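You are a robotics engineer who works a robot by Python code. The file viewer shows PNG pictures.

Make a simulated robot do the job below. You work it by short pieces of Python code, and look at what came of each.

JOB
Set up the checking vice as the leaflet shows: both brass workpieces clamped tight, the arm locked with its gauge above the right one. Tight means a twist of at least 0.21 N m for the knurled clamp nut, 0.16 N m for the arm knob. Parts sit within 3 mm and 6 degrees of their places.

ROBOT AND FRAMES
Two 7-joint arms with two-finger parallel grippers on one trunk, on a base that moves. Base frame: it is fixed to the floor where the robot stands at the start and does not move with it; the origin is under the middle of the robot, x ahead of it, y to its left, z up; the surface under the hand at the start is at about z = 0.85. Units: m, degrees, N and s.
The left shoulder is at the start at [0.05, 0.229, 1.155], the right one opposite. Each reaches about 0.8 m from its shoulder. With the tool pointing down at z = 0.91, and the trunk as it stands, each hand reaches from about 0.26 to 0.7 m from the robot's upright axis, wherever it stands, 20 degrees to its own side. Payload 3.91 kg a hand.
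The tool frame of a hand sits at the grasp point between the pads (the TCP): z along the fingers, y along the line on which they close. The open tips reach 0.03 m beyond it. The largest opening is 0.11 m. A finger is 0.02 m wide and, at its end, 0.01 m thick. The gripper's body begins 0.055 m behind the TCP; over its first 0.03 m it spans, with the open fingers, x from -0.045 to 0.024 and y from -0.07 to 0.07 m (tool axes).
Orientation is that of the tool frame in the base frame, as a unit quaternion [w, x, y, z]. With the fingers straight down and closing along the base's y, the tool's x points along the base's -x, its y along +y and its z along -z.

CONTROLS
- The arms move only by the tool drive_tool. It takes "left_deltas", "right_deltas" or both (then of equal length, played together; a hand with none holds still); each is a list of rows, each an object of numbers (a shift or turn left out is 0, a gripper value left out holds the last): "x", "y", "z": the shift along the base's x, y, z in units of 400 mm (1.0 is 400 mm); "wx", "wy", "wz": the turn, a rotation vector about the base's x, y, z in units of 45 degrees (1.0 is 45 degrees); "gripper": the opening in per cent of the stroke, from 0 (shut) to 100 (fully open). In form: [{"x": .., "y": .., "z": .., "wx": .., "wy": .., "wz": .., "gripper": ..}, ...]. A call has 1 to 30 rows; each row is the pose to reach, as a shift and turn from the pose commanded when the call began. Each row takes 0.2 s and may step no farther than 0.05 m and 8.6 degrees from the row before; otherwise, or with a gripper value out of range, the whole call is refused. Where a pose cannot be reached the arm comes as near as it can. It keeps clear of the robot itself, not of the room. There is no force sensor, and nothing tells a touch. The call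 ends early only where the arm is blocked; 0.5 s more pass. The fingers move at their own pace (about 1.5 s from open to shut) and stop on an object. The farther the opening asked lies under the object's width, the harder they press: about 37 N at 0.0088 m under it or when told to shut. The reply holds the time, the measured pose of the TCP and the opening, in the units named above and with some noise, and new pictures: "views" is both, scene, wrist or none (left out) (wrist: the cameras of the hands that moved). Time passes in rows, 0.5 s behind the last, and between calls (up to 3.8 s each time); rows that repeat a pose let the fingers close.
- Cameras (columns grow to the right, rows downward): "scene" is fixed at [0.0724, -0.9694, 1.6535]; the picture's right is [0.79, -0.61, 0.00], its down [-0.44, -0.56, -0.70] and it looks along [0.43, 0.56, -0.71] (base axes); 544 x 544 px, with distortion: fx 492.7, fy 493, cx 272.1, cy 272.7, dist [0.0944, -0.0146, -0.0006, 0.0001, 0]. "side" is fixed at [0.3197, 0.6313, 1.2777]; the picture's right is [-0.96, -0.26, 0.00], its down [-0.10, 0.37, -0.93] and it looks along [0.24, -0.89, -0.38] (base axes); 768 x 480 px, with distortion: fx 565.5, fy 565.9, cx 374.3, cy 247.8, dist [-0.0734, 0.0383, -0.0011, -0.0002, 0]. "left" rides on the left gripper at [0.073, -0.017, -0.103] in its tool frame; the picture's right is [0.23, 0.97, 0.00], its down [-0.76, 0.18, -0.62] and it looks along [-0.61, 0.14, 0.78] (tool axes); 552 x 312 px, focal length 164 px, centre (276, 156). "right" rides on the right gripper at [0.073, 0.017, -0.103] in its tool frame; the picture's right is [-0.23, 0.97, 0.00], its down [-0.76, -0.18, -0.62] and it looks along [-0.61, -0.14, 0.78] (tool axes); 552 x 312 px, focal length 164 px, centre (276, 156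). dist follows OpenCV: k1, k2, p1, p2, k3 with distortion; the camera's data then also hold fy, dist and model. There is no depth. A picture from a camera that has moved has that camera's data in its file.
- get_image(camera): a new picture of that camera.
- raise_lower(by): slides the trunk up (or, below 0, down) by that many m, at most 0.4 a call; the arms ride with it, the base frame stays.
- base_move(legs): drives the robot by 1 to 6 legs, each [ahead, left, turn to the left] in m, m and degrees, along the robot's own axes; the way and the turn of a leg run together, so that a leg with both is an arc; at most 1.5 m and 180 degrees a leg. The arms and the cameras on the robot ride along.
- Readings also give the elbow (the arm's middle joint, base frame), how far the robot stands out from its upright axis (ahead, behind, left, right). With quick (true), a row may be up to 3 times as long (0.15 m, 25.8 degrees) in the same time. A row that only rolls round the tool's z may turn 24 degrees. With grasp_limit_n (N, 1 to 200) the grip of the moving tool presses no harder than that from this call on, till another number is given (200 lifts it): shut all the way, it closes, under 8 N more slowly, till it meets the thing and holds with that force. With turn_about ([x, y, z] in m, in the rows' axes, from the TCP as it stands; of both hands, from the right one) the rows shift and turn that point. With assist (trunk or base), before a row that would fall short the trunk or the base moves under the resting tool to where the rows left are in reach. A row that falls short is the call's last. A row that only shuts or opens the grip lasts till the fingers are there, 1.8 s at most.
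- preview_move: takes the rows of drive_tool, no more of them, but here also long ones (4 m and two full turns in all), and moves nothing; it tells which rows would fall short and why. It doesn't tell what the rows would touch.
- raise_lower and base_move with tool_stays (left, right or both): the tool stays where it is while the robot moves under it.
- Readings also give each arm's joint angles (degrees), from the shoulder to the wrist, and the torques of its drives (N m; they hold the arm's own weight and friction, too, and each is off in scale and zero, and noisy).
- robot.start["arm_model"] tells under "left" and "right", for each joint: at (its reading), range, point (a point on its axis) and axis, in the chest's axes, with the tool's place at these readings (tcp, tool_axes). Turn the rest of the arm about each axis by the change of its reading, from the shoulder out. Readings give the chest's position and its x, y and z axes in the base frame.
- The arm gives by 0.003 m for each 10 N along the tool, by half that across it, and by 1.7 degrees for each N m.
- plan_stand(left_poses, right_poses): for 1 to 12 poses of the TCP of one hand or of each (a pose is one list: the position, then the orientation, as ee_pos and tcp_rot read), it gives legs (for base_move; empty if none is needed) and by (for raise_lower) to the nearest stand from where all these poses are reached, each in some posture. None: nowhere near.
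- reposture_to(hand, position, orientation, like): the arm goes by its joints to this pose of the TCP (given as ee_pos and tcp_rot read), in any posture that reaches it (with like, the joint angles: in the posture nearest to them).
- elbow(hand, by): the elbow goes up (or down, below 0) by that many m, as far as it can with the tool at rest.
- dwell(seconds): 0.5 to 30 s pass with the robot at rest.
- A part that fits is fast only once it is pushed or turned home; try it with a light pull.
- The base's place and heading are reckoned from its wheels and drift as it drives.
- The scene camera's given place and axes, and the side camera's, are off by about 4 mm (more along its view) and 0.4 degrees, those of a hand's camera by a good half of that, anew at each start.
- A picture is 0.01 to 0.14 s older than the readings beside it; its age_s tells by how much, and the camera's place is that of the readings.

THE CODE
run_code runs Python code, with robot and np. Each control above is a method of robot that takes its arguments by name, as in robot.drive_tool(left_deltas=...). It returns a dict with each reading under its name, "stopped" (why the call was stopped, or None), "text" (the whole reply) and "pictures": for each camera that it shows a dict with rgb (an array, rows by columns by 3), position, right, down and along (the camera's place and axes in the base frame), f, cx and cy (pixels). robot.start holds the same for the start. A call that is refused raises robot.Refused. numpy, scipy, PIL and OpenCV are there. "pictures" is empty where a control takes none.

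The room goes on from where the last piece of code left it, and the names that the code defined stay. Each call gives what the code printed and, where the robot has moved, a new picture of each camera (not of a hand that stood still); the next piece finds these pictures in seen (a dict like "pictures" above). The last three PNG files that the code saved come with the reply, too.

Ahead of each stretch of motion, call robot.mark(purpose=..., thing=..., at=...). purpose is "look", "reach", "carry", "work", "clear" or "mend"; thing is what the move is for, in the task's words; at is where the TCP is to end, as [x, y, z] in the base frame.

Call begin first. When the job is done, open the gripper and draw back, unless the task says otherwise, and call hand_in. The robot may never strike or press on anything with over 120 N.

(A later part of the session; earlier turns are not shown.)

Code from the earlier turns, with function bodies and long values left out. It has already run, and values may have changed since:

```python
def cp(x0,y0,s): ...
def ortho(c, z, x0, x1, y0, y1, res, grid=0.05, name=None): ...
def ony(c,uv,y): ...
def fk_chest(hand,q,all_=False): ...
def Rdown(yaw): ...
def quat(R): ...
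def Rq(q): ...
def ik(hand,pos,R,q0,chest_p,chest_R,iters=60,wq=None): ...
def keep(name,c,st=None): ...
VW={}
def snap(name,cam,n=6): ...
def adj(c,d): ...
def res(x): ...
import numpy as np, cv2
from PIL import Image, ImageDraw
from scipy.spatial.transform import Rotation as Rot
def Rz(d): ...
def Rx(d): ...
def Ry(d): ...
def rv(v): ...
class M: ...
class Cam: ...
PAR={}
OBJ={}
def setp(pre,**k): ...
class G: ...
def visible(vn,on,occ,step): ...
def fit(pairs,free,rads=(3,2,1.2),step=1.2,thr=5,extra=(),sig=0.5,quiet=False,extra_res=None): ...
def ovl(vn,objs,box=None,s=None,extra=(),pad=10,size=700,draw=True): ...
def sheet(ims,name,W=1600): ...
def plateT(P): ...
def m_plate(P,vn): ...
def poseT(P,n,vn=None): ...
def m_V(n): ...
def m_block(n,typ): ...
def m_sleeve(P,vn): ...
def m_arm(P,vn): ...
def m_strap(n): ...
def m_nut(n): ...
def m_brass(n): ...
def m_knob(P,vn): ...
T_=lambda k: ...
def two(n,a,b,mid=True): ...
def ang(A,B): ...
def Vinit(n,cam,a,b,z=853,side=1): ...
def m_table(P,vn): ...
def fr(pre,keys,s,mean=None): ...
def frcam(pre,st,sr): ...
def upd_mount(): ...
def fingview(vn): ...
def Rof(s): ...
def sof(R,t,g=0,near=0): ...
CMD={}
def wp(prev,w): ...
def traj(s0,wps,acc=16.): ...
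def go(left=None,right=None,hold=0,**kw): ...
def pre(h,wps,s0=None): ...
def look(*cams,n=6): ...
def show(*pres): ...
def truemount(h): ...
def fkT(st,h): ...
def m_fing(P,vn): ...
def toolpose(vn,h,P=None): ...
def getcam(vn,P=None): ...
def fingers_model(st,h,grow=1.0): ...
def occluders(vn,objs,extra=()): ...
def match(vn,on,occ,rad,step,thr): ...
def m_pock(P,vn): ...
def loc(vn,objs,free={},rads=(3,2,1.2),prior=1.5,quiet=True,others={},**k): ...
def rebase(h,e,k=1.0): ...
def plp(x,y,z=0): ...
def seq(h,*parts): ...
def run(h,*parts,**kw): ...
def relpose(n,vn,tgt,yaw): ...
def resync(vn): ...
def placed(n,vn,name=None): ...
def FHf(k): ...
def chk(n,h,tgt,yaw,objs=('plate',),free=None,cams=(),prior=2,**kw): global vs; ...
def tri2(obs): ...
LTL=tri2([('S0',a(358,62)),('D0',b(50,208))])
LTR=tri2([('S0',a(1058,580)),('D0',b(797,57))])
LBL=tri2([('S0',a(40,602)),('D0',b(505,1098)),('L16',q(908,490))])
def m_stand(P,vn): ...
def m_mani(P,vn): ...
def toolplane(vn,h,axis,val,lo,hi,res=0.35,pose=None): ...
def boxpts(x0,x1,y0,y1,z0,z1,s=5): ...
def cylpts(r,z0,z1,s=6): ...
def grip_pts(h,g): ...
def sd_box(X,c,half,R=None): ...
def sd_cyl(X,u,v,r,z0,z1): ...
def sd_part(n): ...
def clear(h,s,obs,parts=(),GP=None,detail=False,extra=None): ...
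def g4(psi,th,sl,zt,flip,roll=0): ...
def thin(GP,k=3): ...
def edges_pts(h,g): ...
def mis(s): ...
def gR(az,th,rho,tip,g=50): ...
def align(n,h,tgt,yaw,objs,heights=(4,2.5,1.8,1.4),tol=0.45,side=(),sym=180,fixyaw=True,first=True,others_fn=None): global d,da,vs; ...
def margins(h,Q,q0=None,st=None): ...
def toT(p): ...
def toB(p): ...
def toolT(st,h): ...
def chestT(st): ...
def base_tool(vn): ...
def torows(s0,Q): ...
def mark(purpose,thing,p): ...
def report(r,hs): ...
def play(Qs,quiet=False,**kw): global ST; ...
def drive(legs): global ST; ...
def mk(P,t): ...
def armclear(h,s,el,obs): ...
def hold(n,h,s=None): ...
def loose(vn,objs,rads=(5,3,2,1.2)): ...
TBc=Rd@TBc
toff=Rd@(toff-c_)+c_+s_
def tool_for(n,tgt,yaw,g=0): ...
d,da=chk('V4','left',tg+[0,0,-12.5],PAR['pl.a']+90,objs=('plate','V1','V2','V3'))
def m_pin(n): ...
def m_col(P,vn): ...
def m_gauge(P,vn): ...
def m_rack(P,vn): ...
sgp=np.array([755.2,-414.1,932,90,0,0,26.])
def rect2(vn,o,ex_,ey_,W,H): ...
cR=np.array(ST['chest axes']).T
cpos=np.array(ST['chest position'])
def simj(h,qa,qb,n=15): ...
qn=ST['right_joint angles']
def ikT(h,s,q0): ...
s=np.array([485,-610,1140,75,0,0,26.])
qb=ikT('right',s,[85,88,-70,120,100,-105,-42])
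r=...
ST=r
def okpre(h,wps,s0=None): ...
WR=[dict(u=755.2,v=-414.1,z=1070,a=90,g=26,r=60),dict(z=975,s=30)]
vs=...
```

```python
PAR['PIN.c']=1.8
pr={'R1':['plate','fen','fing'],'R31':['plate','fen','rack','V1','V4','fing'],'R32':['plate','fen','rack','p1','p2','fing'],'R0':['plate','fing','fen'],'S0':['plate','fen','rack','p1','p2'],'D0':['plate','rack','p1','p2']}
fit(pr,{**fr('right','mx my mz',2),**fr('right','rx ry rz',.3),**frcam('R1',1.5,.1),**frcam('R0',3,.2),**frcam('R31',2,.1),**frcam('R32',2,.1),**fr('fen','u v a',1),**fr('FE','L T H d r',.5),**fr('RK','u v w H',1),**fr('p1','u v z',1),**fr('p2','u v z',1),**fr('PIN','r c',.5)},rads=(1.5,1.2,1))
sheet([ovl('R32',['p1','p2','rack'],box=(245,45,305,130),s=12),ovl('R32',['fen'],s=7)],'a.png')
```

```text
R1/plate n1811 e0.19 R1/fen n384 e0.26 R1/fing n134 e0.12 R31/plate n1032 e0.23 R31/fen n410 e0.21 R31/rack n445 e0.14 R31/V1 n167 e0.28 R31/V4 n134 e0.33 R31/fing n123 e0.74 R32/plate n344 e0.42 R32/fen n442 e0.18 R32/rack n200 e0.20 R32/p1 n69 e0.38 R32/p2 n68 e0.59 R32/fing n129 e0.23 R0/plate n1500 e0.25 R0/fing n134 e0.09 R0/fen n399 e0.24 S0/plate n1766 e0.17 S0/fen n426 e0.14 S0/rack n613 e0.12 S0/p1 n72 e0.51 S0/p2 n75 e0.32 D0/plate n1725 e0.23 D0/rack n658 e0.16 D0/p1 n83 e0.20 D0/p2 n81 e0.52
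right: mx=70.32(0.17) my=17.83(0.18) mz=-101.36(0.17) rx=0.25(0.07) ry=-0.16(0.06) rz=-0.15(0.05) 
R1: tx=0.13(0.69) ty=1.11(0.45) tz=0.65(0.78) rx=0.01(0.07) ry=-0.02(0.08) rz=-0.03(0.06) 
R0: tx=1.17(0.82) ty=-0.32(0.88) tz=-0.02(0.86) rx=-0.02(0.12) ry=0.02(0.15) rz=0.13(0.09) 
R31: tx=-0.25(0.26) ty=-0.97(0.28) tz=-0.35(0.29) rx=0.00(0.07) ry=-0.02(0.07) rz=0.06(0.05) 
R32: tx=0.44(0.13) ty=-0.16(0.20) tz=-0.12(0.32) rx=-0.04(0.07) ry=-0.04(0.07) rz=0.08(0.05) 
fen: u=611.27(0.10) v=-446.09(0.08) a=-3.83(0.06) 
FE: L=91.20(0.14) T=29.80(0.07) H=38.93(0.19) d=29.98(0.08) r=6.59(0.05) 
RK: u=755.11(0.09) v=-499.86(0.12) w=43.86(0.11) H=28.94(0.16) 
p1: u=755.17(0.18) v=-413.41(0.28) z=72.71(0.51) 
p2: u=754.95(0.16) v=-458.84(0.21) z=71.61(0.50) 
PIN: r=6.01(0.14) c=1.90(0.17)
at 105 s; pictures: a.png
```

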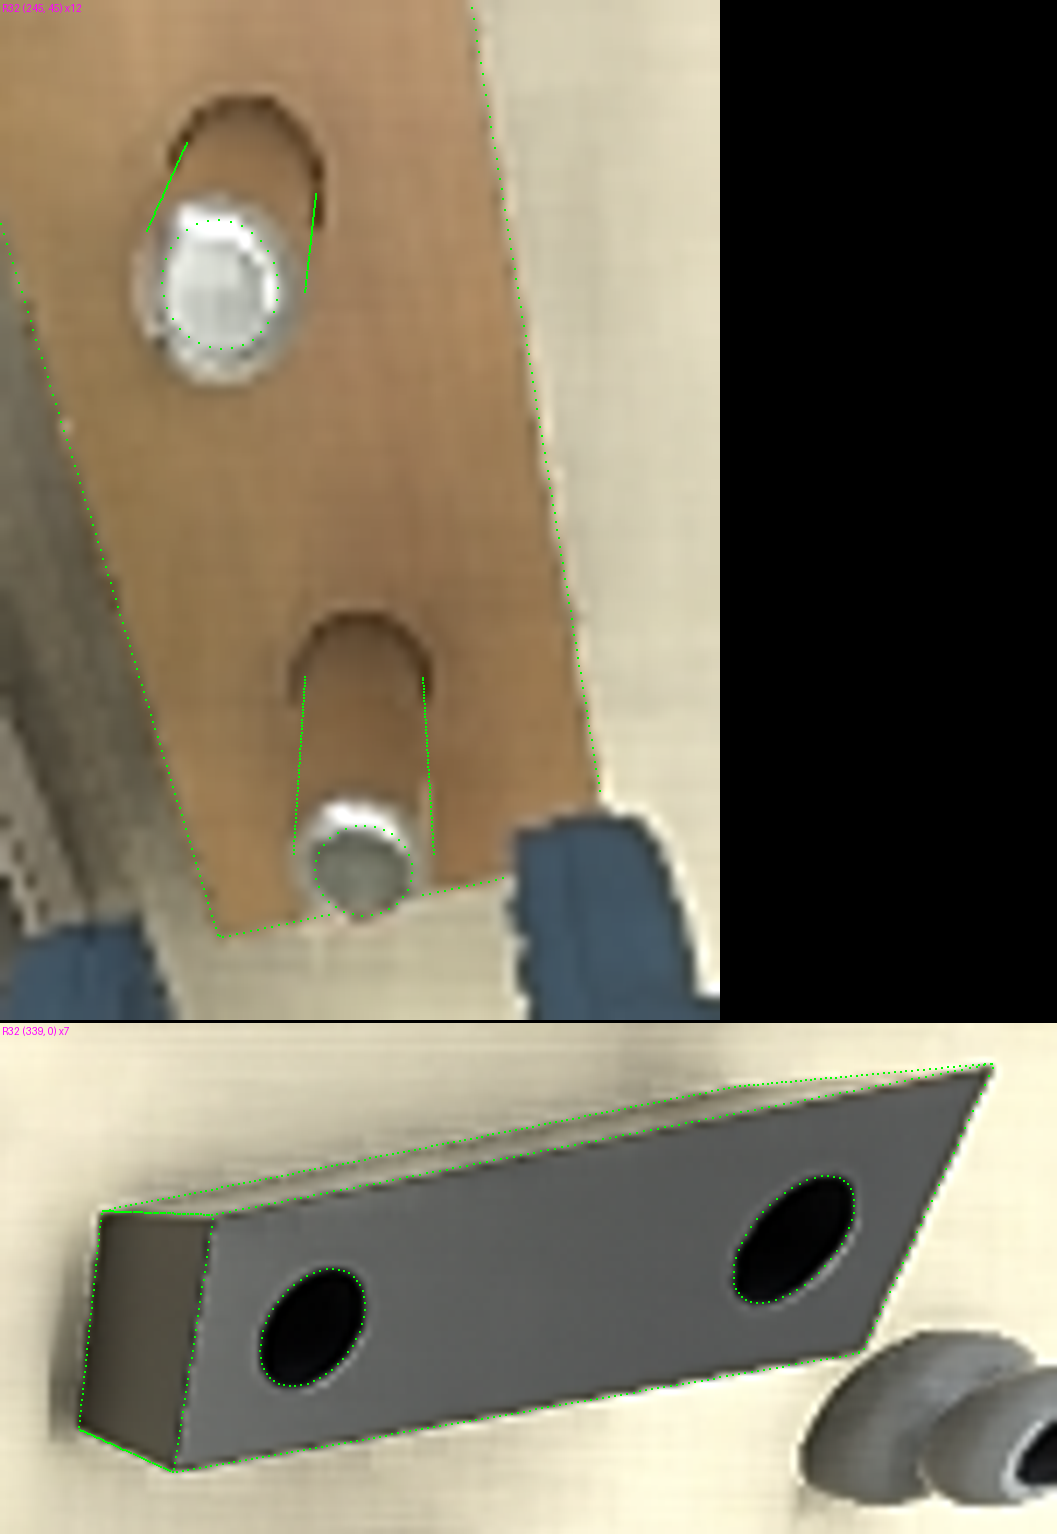

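```python
setp('p1',u=755.1,v=-413.7,z=72.3); setp('p2',u=755.0,v=-458.8,z=72.3)
resync('R32')
run('right',[dict(u=755.1,v=-413.7,dz=-15,s=20,vc=15),dict(z=932,s=20)],dict(g=0))
vs=look('right'); e=loc(vs[0],['rack','fen','plate'],{},extra=['p1','p2','col'])
R,t=toolpose(vs[0],'right'); k=hold('p1','right',sof(R,t,0,90)); show(k); PAR[k+'.y']=0; PAR[k+'.ty']=0; G1=vs[0]
resync(vs[0])
tg=plp(PAR['pl.hx'],0,0)
mark('carry','dowel pin 1',tg+[0,0,55])
WR=[dict(z=985,s=15,vc=15),dict(z=1015,r=25),dict(u=tg[0],v=tg[1],z=1010,a=90,r=30),dict(z=960,s=25)]
if okpre('right',WR):
    run('right',WR); vs=look('right','side','scene','left')
    e=loc(vs[0],['plate','V1','V2','V3','V4'],{},extra=['p1'],quiet=False)
    sheet([ovl(vs[0],['plate','p1','V1','V2','V3','V4'],box=(200,20,380,180),s=6),ovl(vs[1],['p1'],s=12,pad=15),ovl(G1,['rack','p1'],box=(240,60,320,170),s=7)],'a.png')
```

```text
right cmd [ 755.1 -413.7  932.    90.     0.     0.     0. ] err [-0.3  2.7 -0.2  0.2 -0.1 -0.1] grip 10.4 q [72.4, 27.2, -77.5, 59.5, 74.5, -85.6, -58.5] tq [16.29, 1.84, 5.68, 1.66, 0.04, -0.1, -0.02] elbow [ 489. -556. 1149.]
t 106.7 chest [ 166. -201. 1232.] stopped None {"right joints allow a turn about the tool's z of": [280.0, -110.0]}
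R33 cam-based tool - cmd [-0.63  2.21  0.1   0.13 -0.02  0.09]
R33 tool - cmd [-0.45  0.83 -0.65  0.1   0.14  0.04]
hp1_33: x=0.81 y=-0.46 z=9.09 a=-90.10 ty=-0.14 tx=0.00
preview: every row is in reach | my margin 27 err 0.0 end q [  86.   15. -101.  100.   84.  -79.   -4.]
right cmd [ 561.5 -198.5  960.    90.     0.     0.     0. ] err [ 0.8 -0.3 -1.4  0.2 -0.2  0. ] grip 10.4 q [69.7, 15.6, -82.3, 99.6, 71.1, -95.0, -7.9] tq [13.28, -0.97, 6.75, 1.93, 0.04, -0.02, -0.08] elbow [ 502. -494. 1126.]
t 110.1 chest [ 166. -201. 1232.] stopped None {"right joints allow a turn about the tool's z of": [190.0, -160.0]}
R34 cam-based tool - cmd [ 0.84 -0.27 -0.71  0.   -0.03  0.23]
L34 cam-based tool - cmd [-1.04  1.11 -0.55  0.04  0.29  0.12]
R34/plate n732 e0.23 R34/V1 n201 e0.71 R34/V2 n14 e0.19 R34/V3 n182 e0.37 R34/V4 n216 e0.45
R34: tx=-0.18(0.09) ty=-1.11(0.08) tz=-0.20(0.08) rx=0.19(0.06) ry=-0.02(0.05) rz=0.15(0.02) 
R34 tool - cmd [ 0.65 -1.38 -0.92  0.15 -0.22  0.22]
at 110 s; pictures: scene, right, side, a.png
```

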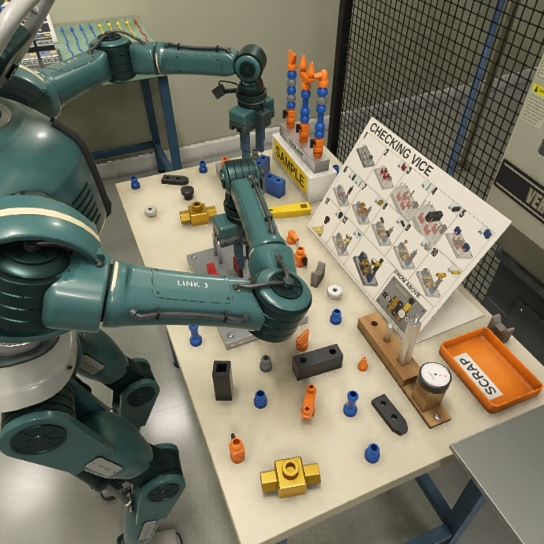

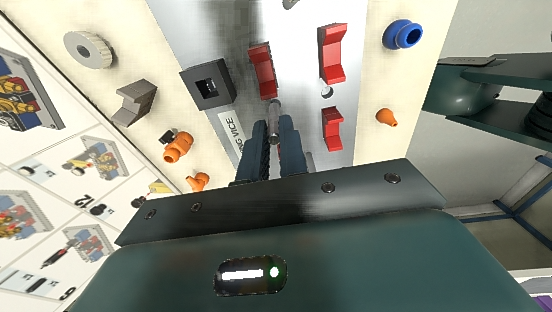

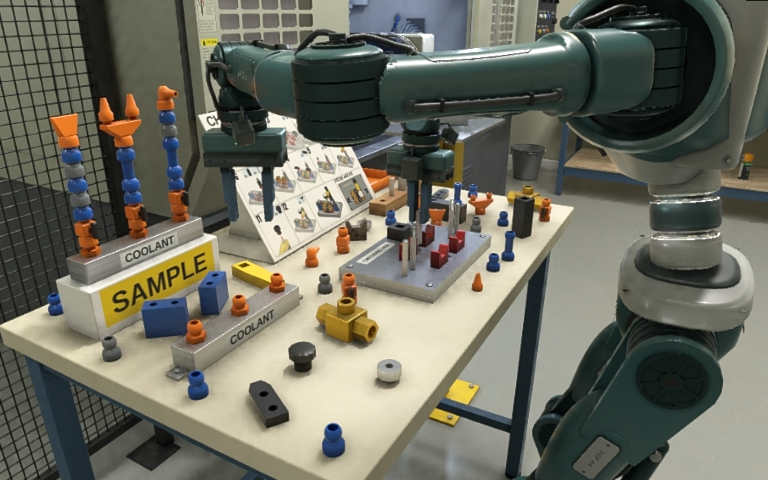

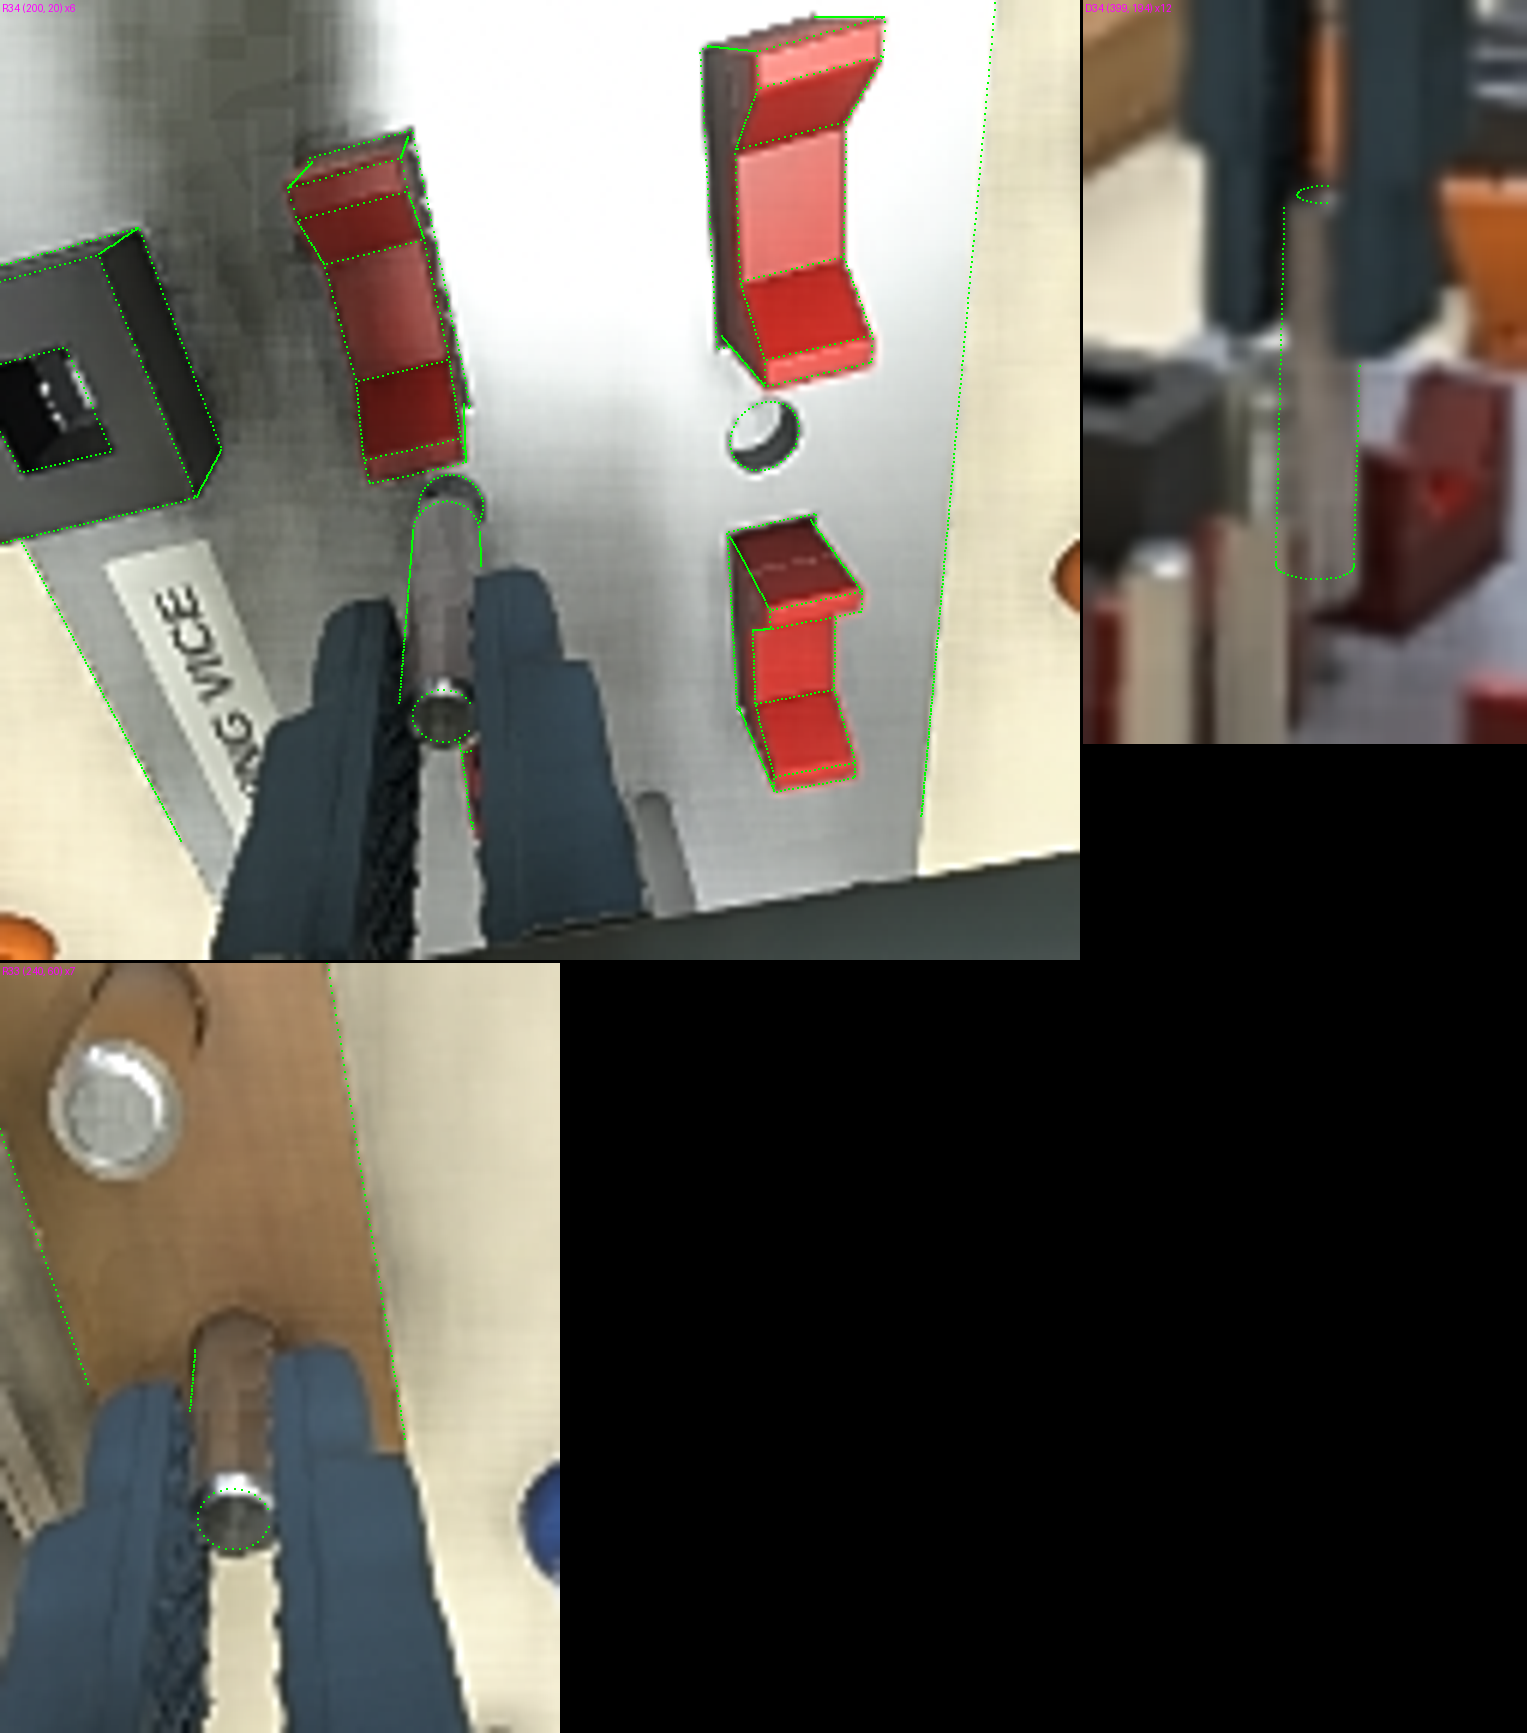

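```python
PAR['PIN.L']=65
e=loc('L34',['plate','b1','b2','arm','stand','mani'],{})
fit({'R34':['p1'],'R33':['p1'],'D34':['p1'],'L34':['p1']},{'PIN.L':2,k+'.x':.5,k+'.z':.7,k+'.ty':.7,k+'.y':.2},rads=(1.5,1.2,1),extra=['plate','V1','V2','V3','V4'],thr=3)
def pinerr(n,vn,tgt):
    R,t=poseT(PAR,n,vn); b=t-R[:,2]*PAR['PIN.L']; print(n,'bottom minus target',np.round(b-tgt,2),'up axis',np.round(np.degrees(R[:2,2]),2)); return b-tgt
d=pinerr('p1','R34',tg)
sheet([ovl('R34',['p1','plate'],box=(255,90,300,150),s=14),ovl('R34',['p1'],box=(255,90,300,150),s=14,draw=False),ovl('D34',['p1'],s=14,pad=8),ovl('L34',['p1'],s=14,pad=10)],'a.png')
```

```text
L34 tool - cmd [-0.47  0.21 -0.34 -0.04  0.32  0.08]
R34/p1 n82 e0.27 R33/p1 n55 e0.82 D34/p1 n67 e0.52
PIN: L=66.42(0.79) 
hp1_33: x=0.57(0.27) z=8.17(0.42) ty=0.12(0.35) y=-0.00(0.11) 
p1 bottom minus target [ 0.38 -1.79 11.77] up axis [ 0.22 -0.11]
at 110 s; pictures: none, as the robot has not moved
```

```python
sheet([ovl('R34',['p1','plate'],box=(255,90,300,150),s=12),ovl('R34',['p1'],box=(255,90,300,150),s=12,draw=False),ovl('D34',['p1'],s=12,pad=8)],'a.png')
```

```text
at 110 s; pictures: a.png
```

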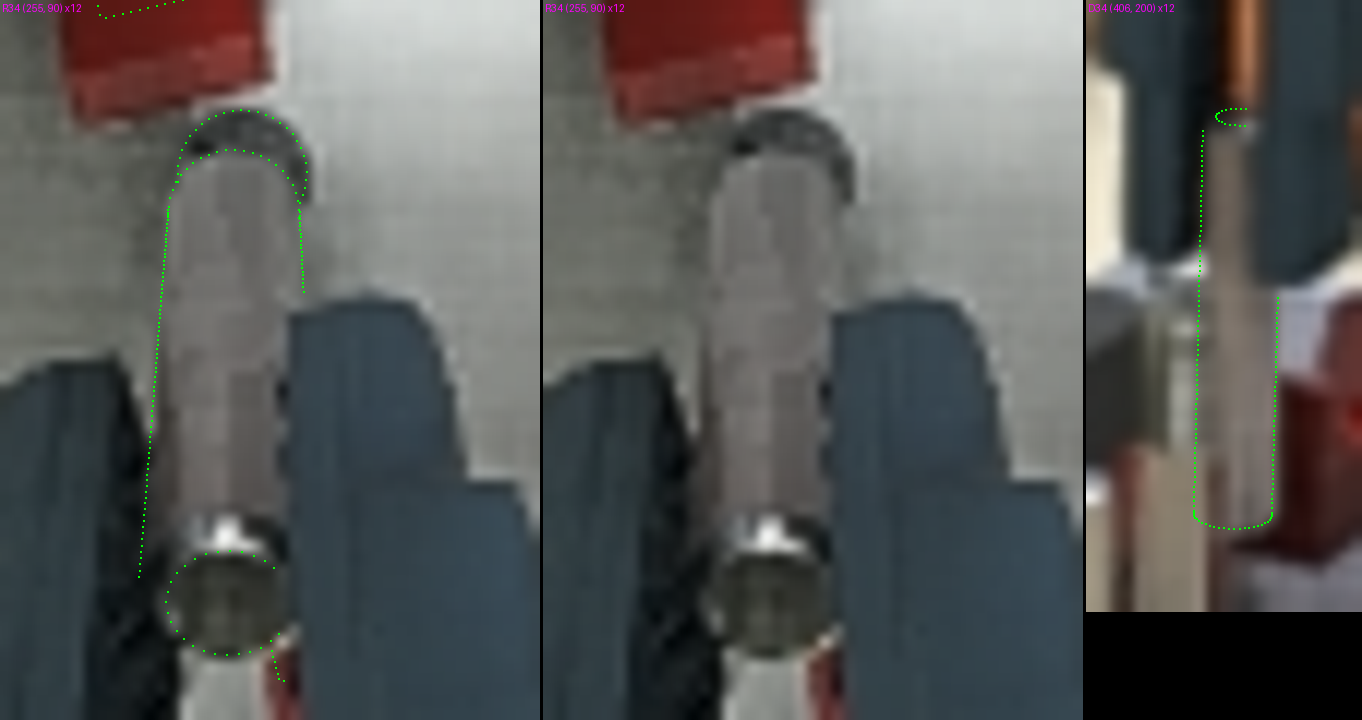

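```python
def relp(n,vn,tgt,yaw=None,off=(0,0,0),sym=180):
    R,t=poseT(PAR,n,vn); e=Rot.from_matrix(R).as_euler('ZYX',degrees=True); da=0 if yaw is None else (e[0]-yaw+sym/2)%sym-sym/2; p=t+R@np.asarray(off,float)
    print('  ',n,'minus target',np.round(p-tgt,2),'yaw',round(da,2),'up axis',np.round(np.degrees(R[:2,2]),2)); return p-tgt,da
def see(n,h,tgt,objs,yaw=None,off=(0,0,0),sym=180,side=(),free=None,prior=2,extra=()):
    global vs,d,da
    vs=look(h,*side); loc(vs[0],list(objs)+([n] if free else []),free or {},prior=prior,extra=list(extra)+([] if free else [n]),others={v:[n] for v in vs[1:]} if free else {})
    d,da=relp(n,vs[0],tgt,yaw,off,sym); return d,da
def trim(n,h,tgt,objs,yaw=None,off=(0,0,0),sym=180,heights=(4,2.2,1.5,1.2),tol=0.4,ytol=0.6,**kw):
    """from the last measurement (d, da): correct while sinking, look, and repeat till it is within tol"""
    for i,hh in enumerate(heights):
        if i>0 and np.abs(d[:2]).max()<tol and abs(da)<ytol: return True
        g_=0.85 if np.hypot(*d[:2])>1 else 1.0
        run(h,[dict(du=-d[0]*g_,dv=-d[1]*g_,dz=min(0,hh-d[2]),da=-da if abs(da)>ytol*0.6 else 0,s=8)],quiet=True)
        see(n,h,tgt,objs,yaw,off,sym,**kw)
    return np.abs(d[:2]).max()<tol*1.4
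offp=(0,0,-PAR['PIN.L']); VS=['plate','V1','V2','V3','V4']
fit({'R34':VS,'L30':VS,'L29':['plate','V1','V2','V3'],'R31':VS},{**fr('V1p','u v z a',.7),**fr('V3p','u v z a',.7),**fr('V4p','u v z a',.7),**fr('V2p','u v z a',.7),**frcam('R34',2,.1)},rads=(1.5,1.2),quiet=True); show('V1p','V2p','V3p','V4p')
d,da=relp('p1','R34',tg,off=offp)
ok=trim('p1','right',tg,VS,off=offp)
if ok:
    mark('work','dowel pin 1 into its hole',CMD['right'][:3]-[0,0,20])
    run('right',[dict(dz=-d[2]-5,s=4)]); see('p1','right',tg,VS,off=offp)
sheet([ovl(vs[0],['p1','plate'],box=(235,60,325,160),s=8)],'a.png')
```

```text
V1p: u=562.70 v=-237.84 z=9.67 a=-90.10
V2p: u=562.12 v=-160.08 z=9.79 a=90.18
V3p: u=500.81 v=-159.11 z=10.10 a=-90.32
V4p: u=499.90 v=-237.57 z=10.11 a=89.81
   p1 minus target [ 0.42 -1.66 11.74] yaw 0 up axis [ 0.24 -0.02]
R35 cam-based tool - cmd [ 0.84  1.04 -0.18  0.11 -0.01  0.12]
R35 tool - cmd [ 0.76 -0.47  0.36  0.08 -0.09  0.17]
   p1 minus target [0.19 0.35 5.31] yaw 0 up axis [0.17 0.03]
right cmd [ 561.1 -197.1  942.    90.     0.     0.     0. ] err [-0.1 -0.1  0.   0.2 -0.2  0. ] grip 10.4 q [68.2, 15.4, -83.5, 98.7, 69.4, -93.4, -8.3] tq [12.95, -0.27, 6.6, 1.85, 0.01, 0.01, -0.08] elbow [ 503. -489. 1121.]
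t 111.8 chest [ 166. -201. 1232.] stopped None {"right joints allow a turn about the tool's z of": [190.0, -160.0]}
R36 cam-based tool - cmd [ 0.03 -0.57  0.21  0.1  -0.06  0.2 ]
R36 tool - cmd [ 0.26 -0.91  0.18  0.15 -0.11  0.26]
   p1 minus target [-0.43 -0.06 -5.18] yaw 0 up axis [0.26 0.01]
at 112 s; pictures: scene, right, side, a.png
```

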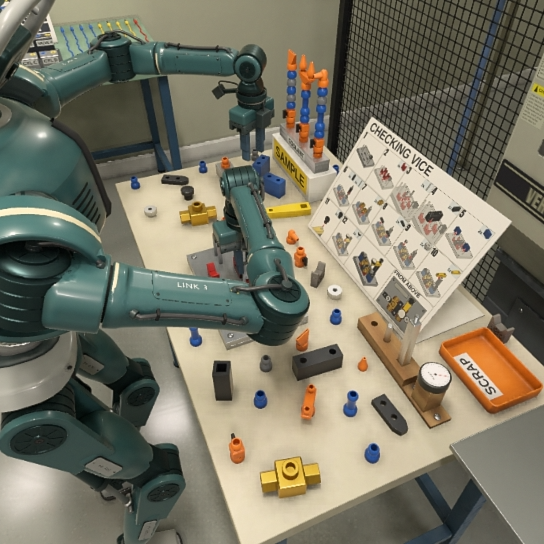

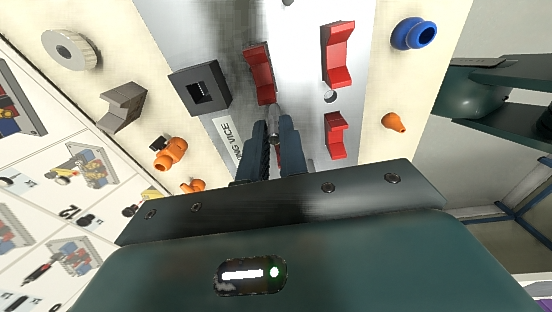

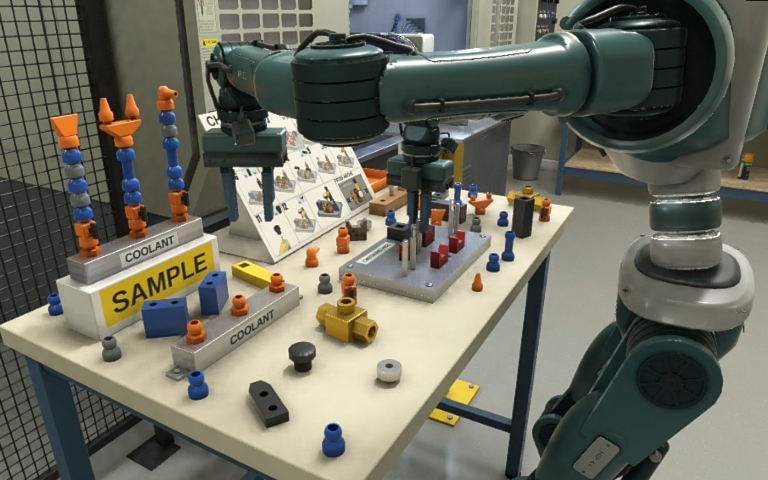

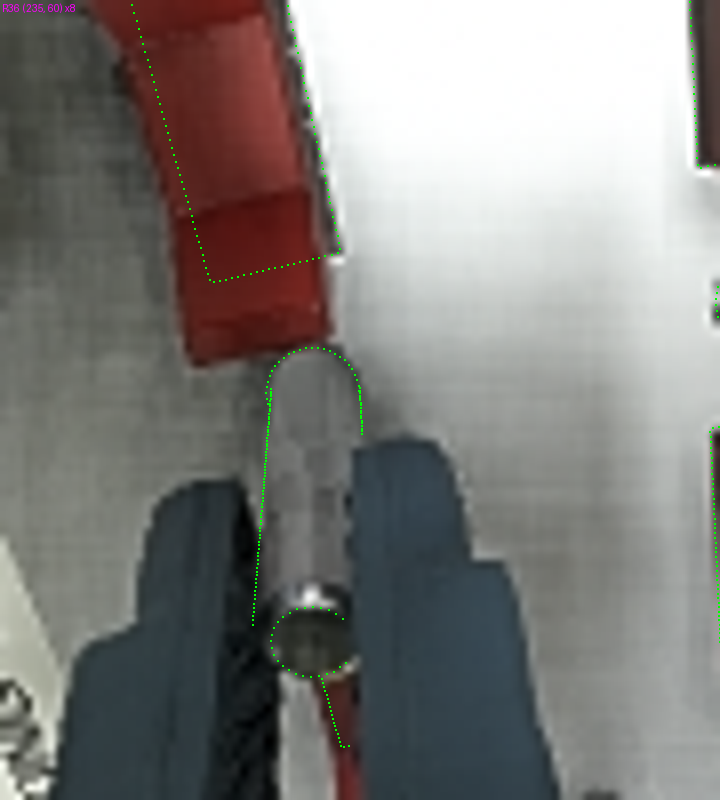

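```python
def m_hole(P,vn):
    p=G(P,'pl'); m=M()
    for sx in (1,-1):
        m.circle((sx*p.hx,0,-p.hd),p.hr)
        for a in np.arange(16)*np.pi/8:
            c,s=np.cos(a),np.sin(a); m.sol.append([(sx*p.hx+r*c-t*s,r*s+t*c,z) for r in (p.hr+.05,p.hr+9) for t in (-4,4) for z in (-30,0)])
    return m.at(*plateT(P))
OBJ['hole']=m_hole
for d0 in (12,16,20):
    PAR['pl.hd']=d0; fit({'L4':['hole'],'L5':['hole'],'R34':['hole']},{'pl.hd':5},rads=(2,1.2),step=0.6,extra=['p1'] if 0 else [])
sheet([ovl('L5',['hole'],s=9),ovl('R34',['hole'],s=9)],'a.png')
```

```text
L4/hole n61 e0.15 L5/hole n59 e0.19 R34/hole n39 e0.33
pl: hd=12.77(0.20) 
L4/hole n61 e0.15 L5/hole n59 e0.18 R34/hole n40 e0.33
pl: hd=12.78(0.20) 
L4/hole n38 e0.39 L5/hole n27 e0.33 R34/hole n37 e1.75
pl: hd=13.61(0.51)
at 112 s; pictures: a.png
```

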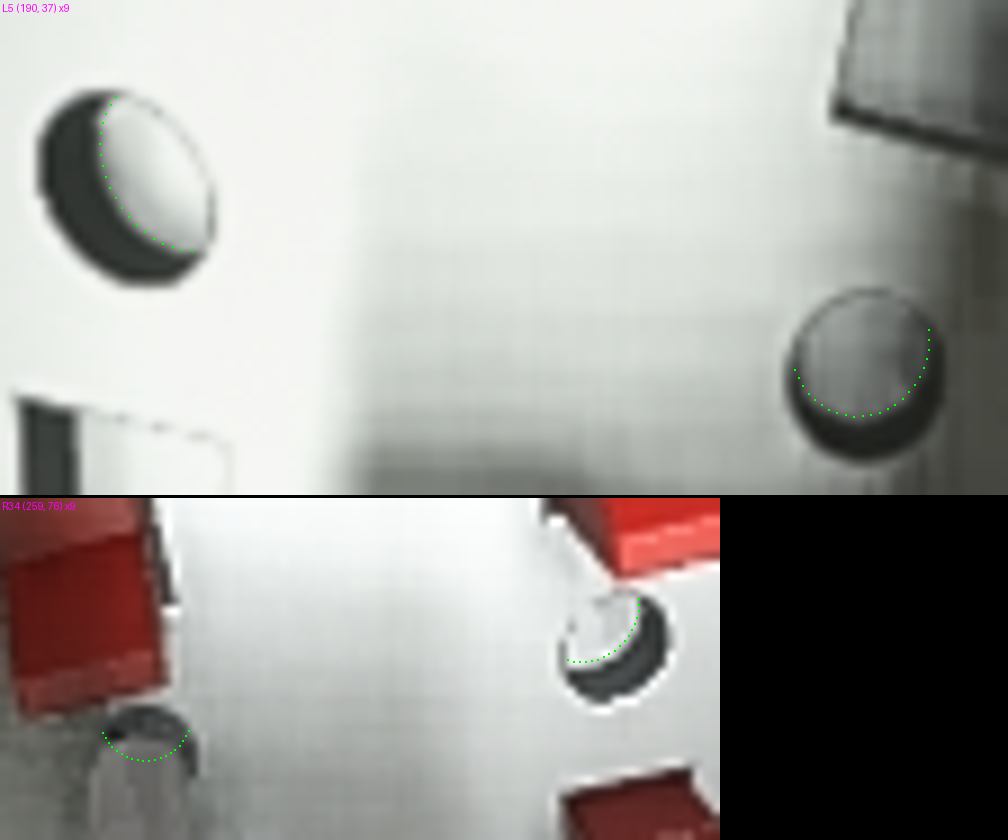

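```python
PAR['pl.hd']=12.8; th=tg+[0,0,-12.8]; zc=CMD['right'][2]-(12.8+d[2])   # command at which the pin just touches bottom
FZ={k+'.z':.7}
run('right',[dict(z=zc-6,s=5)]); see('p1','right',th,VS,off=offp,free=FZ,prior=3); show(k); PH=vs[0]
run('right',[dict(z=zc+5,s=6)]); see('p1','right',th,VS,off=offp,free=FZ,prior=3); show(k)
```

```text
right cmd [ 561.1 -197.1  928.3   90.     0.     0.     0. ] err [ 0.8 -0.   5.4  0.2 -0.1 -0.1] grip 10.4 q [67.4, 15.2, -84.1, 97.9, 68.4, -92.5, -8.7] tq [8.73, -0.26, 2.68, 0.01, -0.21, 0.43, -0.09] elbow [ 498. -491. 1118.]
t 112.7 chest [ 165. -203. 1232.] stopped None {"right joints allow a turn about the tool's z of": [190.0, -160.0]}
R37 cam-based tool - cmd [-0.2  -0.67  5.32  0.1   0.07  0.05]
R37 tool - cmd [ 0.59 -0.96  5.05  0.15 -0.02  0.11]
   p1 minus target [ 0.1  -0.22 -1.18] yaw 0 up axis [0.11 0.1 ]
hp1_33: x=0.57 y=-0.00 z=8.22 a=-90.10 ty=0.12 tx=0.00
right cmd [ 561.1 -197.1  939.3   90.     0.     0.     0. ] err [-0.5  0.7 -0.4  0.2 -0.2  0.1] grip 10.4 q [67.8, 15.3, -83.6, 98.5, 68.9, -93.1, -8.4] tq [13.32, -0.32, 6.37, 1.81, 0.05, -0.08, -0.07] elbow [ 499. -492. 1118.]
t 113.5 chest [ 165. -202. 1232.] stopped None {"right joints allow a turn about the tool's z of": [190.0, -160.0]}
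R38 cam-based tool - cmd [-0.12  0.01 -0.51  0.14  0.    0.18]
R38 tool - cmd [ 0.4  -0.54 -1.18  0.12 -0.12  0.22]
   p1 minus target [-0.23  0.33  3.7 ] yaw 0 up axis [ 0.22 -0.  ]
hp1_33: x=0.57 y=-0.00 z=8.11 a=-90.10 ty=0.12 tx=0.00
at 113 s; pictures: scene, right, side
```

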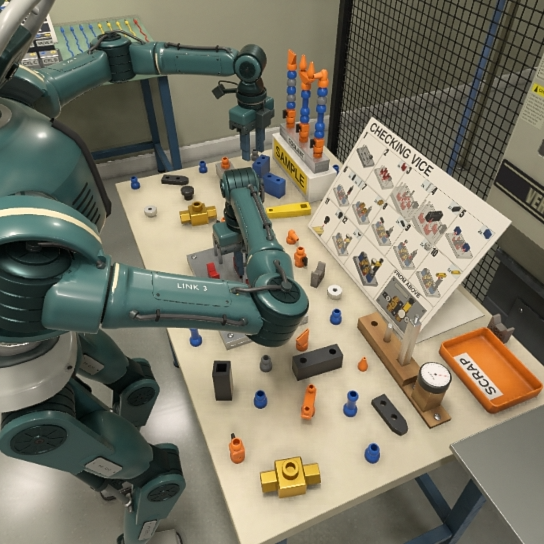

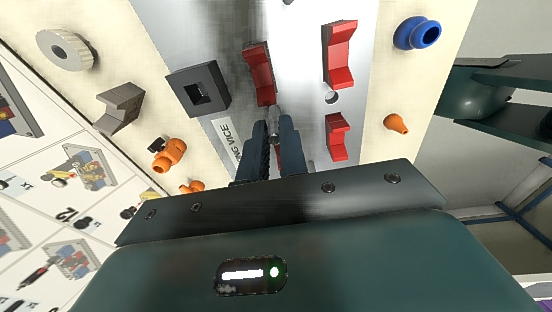

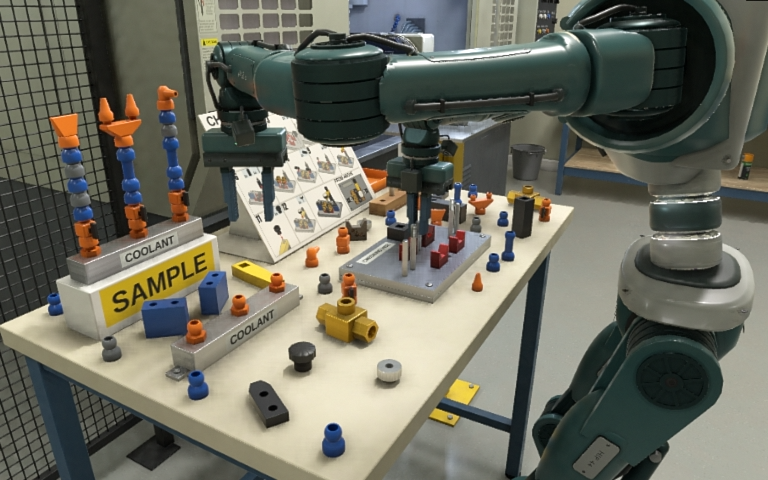

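```python
PAR['PIN.L']=65.5; offp=(0,0,-65.5)
run('right',[dict(z=zc-2,s=5)],quiet=True)
placed('p1',PH); mark('clear','dowel pin 1',[561,-197,1000])
run('right',dict(g=24,dz=1),quiet=True)
sgp=np.array([755.0,-458.8,932,90,0,0,26.])
WR=[dict(z=1010,r=40,s=35),dict(u=735,v=-425,z=1010,r=40),dict(u=755.0,v=-458.8,z=975,g=26,r=15,s=30),dict(z=962,s=15)]
Q=traj(CMD['right'],WR+[dict(z=932)]); print(min((clear('right',s,['rack','leaflet','studs'],['col','ga'],detail=1)[0][::-1]) for s in Q))
if okpre('right',WR):
    mark('reach','dowel pin 2',sgp); run('right',WR)
    vs=look('right','side'); e=loc(vs[0],['rack','fen','plate','p2'],{},extra=['col'],quiet=False)
    sheet([ovl(vs[0],['rack','p2','col','fen'],box=(180,0,400,170),s=5),ovl(vs[1],['p1'],s=12,pad=12)],'a.png')
```

```text
p1p: u=561.68 v=-198.63 z=75.32 a=0.06
(16.4, ('cam', 'col'))
preview: every row is in reach | my margin 25 err 0.0 end q [ 83.  33. -94.  61.  89. -81. -61.]
right cmd [ 755.  -458.8  962.    90.     0.     0.    26. ] err [-0.6  0.6  0.3  0.2 -0.2  0.1] grip 25.7 q [74.3, 32.7, -75.6, 61.1, 75.9, -88.6, -62.8] tq [15.73, 1.58, 5.45, 1.25, -0.04, 0.08, -0.09] elbow [ 478. -580. 1165.]
t 117.8 chest [ 165. -202. 1232.] stopped None {"right joints allow a turn about the tool's z of": [240.0, -110.0]}
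R39 cam-based tool - cmd [-0.7   0.62  0.85  0.18 -0.11  0.11]
R39/rack n205 e0.20 R39/fen n436 e0.18 R39/plate n100 e0.34 R39/p2 n88 e0.43
R39: tx=0.46(0.09) ty=-0.29(0.13) tz=-0.40(0.17) rx=-0.13(0.06) ry=-0.01(0.05) rz=-0.01(0.03) 
R39 tool - cmd [-0.24  0.33  0.45  0.17  0.02  0.1 ]
at 118 s; pictures: scene, right, side, a.png
```

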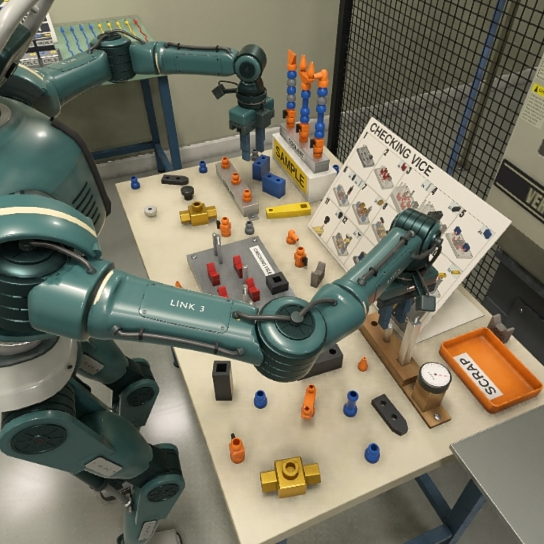

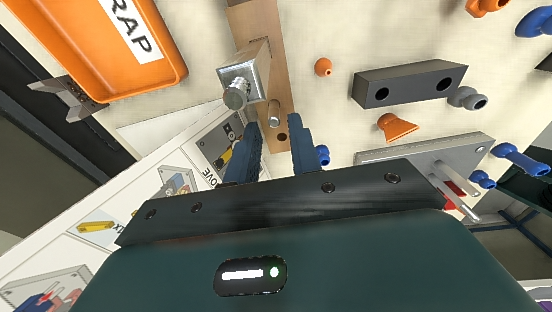

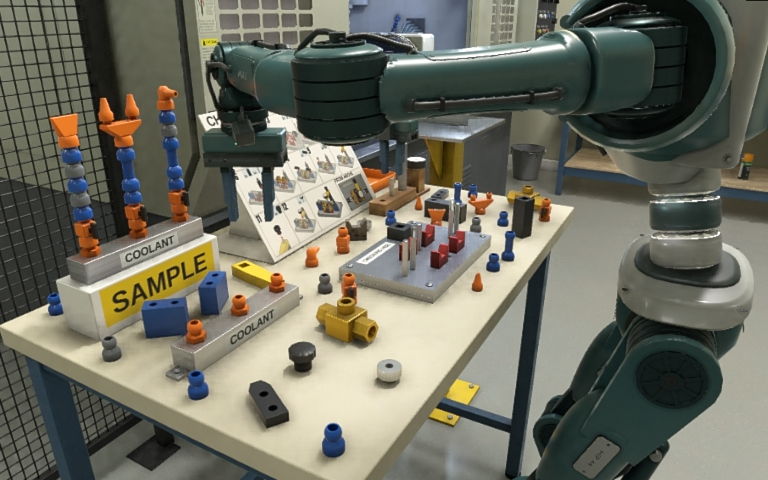

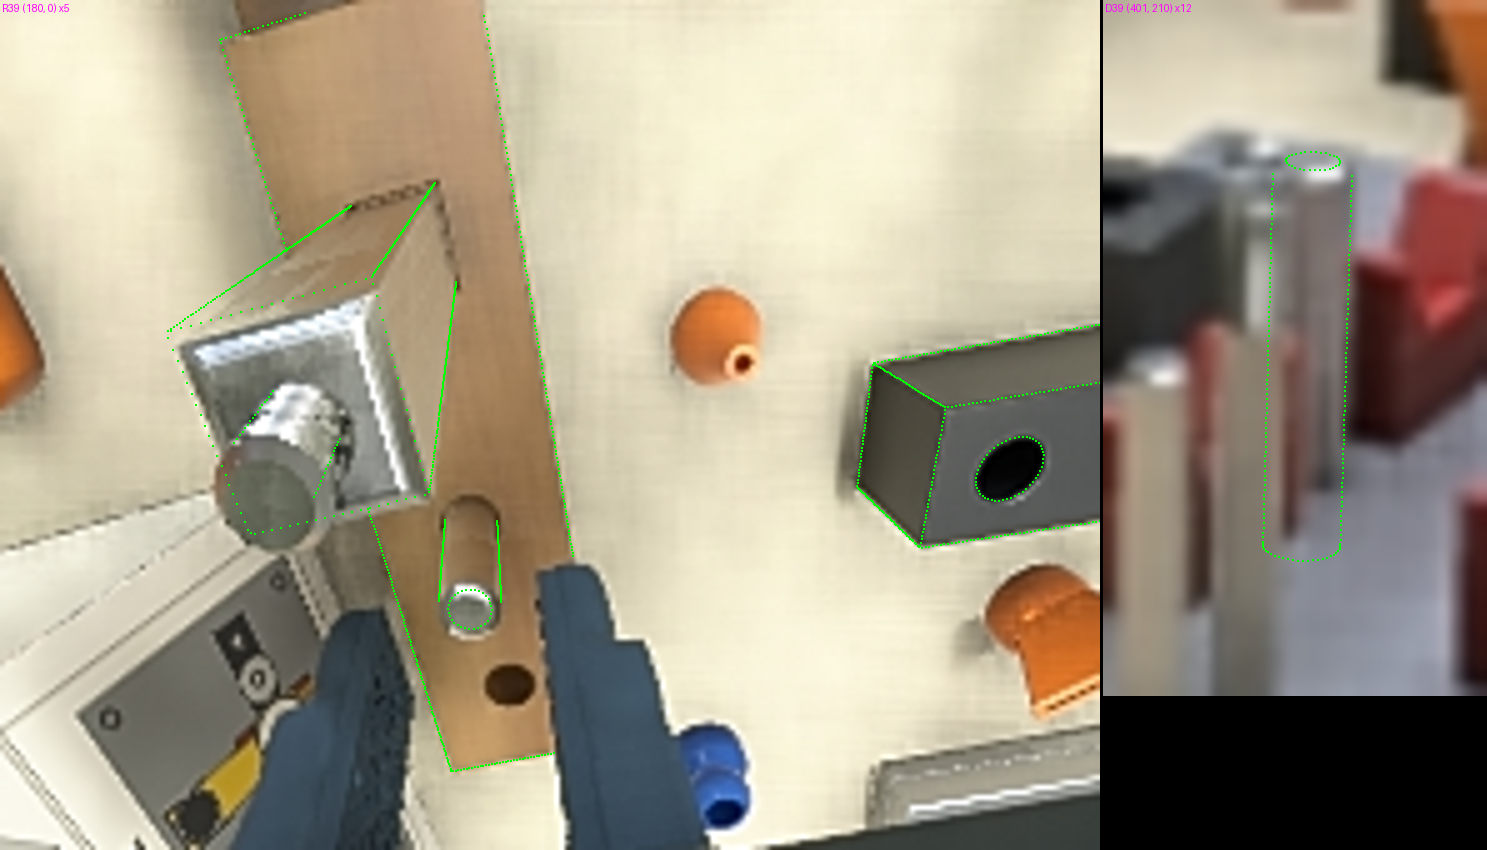

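```python
resync(vs[0])
run('right',[dict(u=755.0,v=-458.8,dz=-10,s=15,vc=15),dict(z=932,s=15)],dict(g=0))
vs=look('right'); e=loc(vs[0],['rack','fen'],{},extra=['p2','col'])
R,t=toolpose(vs[0],'right'); k=hold('p2','right',sof(R,t,0,90)); PAR[k+'.y']=0; PAR[k+'.ty']=0; show(k); resync(vs[0])
tg=plp(-PAR['pl.hx'],0,0); th=tg+[0,0,-12.8]
mark('carry','dowel pin 2',tg+[0,0,61])
WR=[dict(z=985,s=15,vc=15),dict(z=1018,r=25),dict(u=tg[0]-0.3,v=tg[1]+1.2,z=1015,a=90,r=30),dict(z=958,s=25)]
if okpre('right',WR):
    run('right',WR)
    see('p2','right',tg,VS,off=offp,side=('side',),free={k+'.x':.5,k+'.z':.7,k+'.ty':.5},extra=['p1']); show(k)
    sheet([ovl(vs[0],['p2','plate','p1'],box=(200,60,325,160),s=8),ovl(vs[1],['p2'],s=12,pad=8)],'a.png')
    ok=trim('p2','right',tg,VS,off=offp,extra=['p1'])
    if ok:
        mark('work','dowel pin 2 into its hole',CMD['right'][:3]-[0,0,17])
        run('right',[dict(dz=-d[2]-5,s=4,vc=4),dict(dz=-7.8-3,s=5)]); see('p2','right',th,VS,off=offp,free={k+'.z':.7},prior=3,extra=['p1'])
```

```text
right cmd [ 755.  -458.8  932.    90.     0.     0.     0. ] err [ 0.6 -0.5 -0.1  0.2 -0.2  0.1] grip 10.7 q [71.5, 31.6, -75.9, 58.7, 74.7, -85.4, -64.1] tq [16.76, 2.17, 5.35, 1.46, -0.03, -0.04, -0.05] elbow [ 477. -573. 1150.]
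t 119.3 chest [ 165. -202. 1232.] stopped None {"right joints allow a turn about the tool's z of": [240.0, -110.0]}
R40 cam-based tool - cmd [ 0.46 -0.91 -0.46  0.17 -0.13  0.26]
R40 tool - cmd [ 0.34 -1.23 -0.78  0.13 -0.09  0.18]
hp2_40: x=-1.22 y=0.00 z=8.96 a=-90.13 ty=0.00 tx=0.00
preview: every row is in reach | my margin 26 err 0.0 end q [  87.   15. -103.  111.   82.  -78.    8.]
right cmd [ 501.  -197.1  958.    90.     0.     0.     0. ] err [ 0.6  0.7 -1.8  0.2 -0.1 -0.1] grip 10.7 q [70.8, 16.4, -87.6, 111.0, 71.7, -93.6, 3.9] tq [11.76, -0.53, 6.09, 1.8, -0.05, 0.05, 0.02] elbow [ 507. -499. 1135.]
t 123.2 chest [ 165. -202. 1232.] stopped None {"right joints allow a turn about the tool's z of": [180.0, -180.0]}
R41 cam-based tool - cmd [ 0.23  1.08 -1.71  0.13  0.14  0.16]
R41 tool - cmd [ 1.05 -0.93 -1.39  0.14  0.03 -0.  ]
   p2 minus target [ 0.74  1.29 10.47] yaw 0 up axis [-0.    0.39]
hp2_40: x=-1.47 y=0.00 z=7.92 a=-90.13 ty=0.37 tx=0.00
R42 cam-based tool - cmd [-0.46  0.62 -0.25  0.06  0.    0.13]
R42 tool - cmd [ 0.21 -0.89  0.04  0.1  -0.   -0.  ]
   p2 minus target [-0.72  0.26  5.43] yaw 0 up axis [-0.    0.37]
R43 cam-based tool - cmd [ 0.46  0.43 -0.2   0.13 -0.02  0.1 ]
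R43 tool - cmd [-0.03 -0.87  0.17  0.11  0.02 -0.01]
   p2 minus target [-0.23 -0.    2.34] yaw 0 up axis [-0.01  0.39]
right cmd [ 501.  -198.5  930.2   90.     0.     0.     0. ] err [ 0.2  0.6  3.4  0.2  0.2 -0. ] grip 10.7 q [68.7, 16.5, -89.6, 109.7, 68.9, -91.6, 3.1] tq [9.84, -1.16, 4.44, 1.1, -0.28, 0.65, -0.07] elbow [ 501. -497. 1122.]
t 125.5 chest [ 165. -203. 1232.] stopped None {"right joints allow a turn about the tool's z of": [180.0, -180.0]}
R44 cam-based tool - cmd [-0.17  0.57  3.15  0.07  0.27  0.09]
R44 tool - cmd [ 0.26 -0.53  2.71  0.09  0.14 -0.02]
   p2 minus target [0.07 0.19 0.12] yaw 0 up axis [-0.03  0.51]
at 126 s; pictures: scene, right, side, a.png
```

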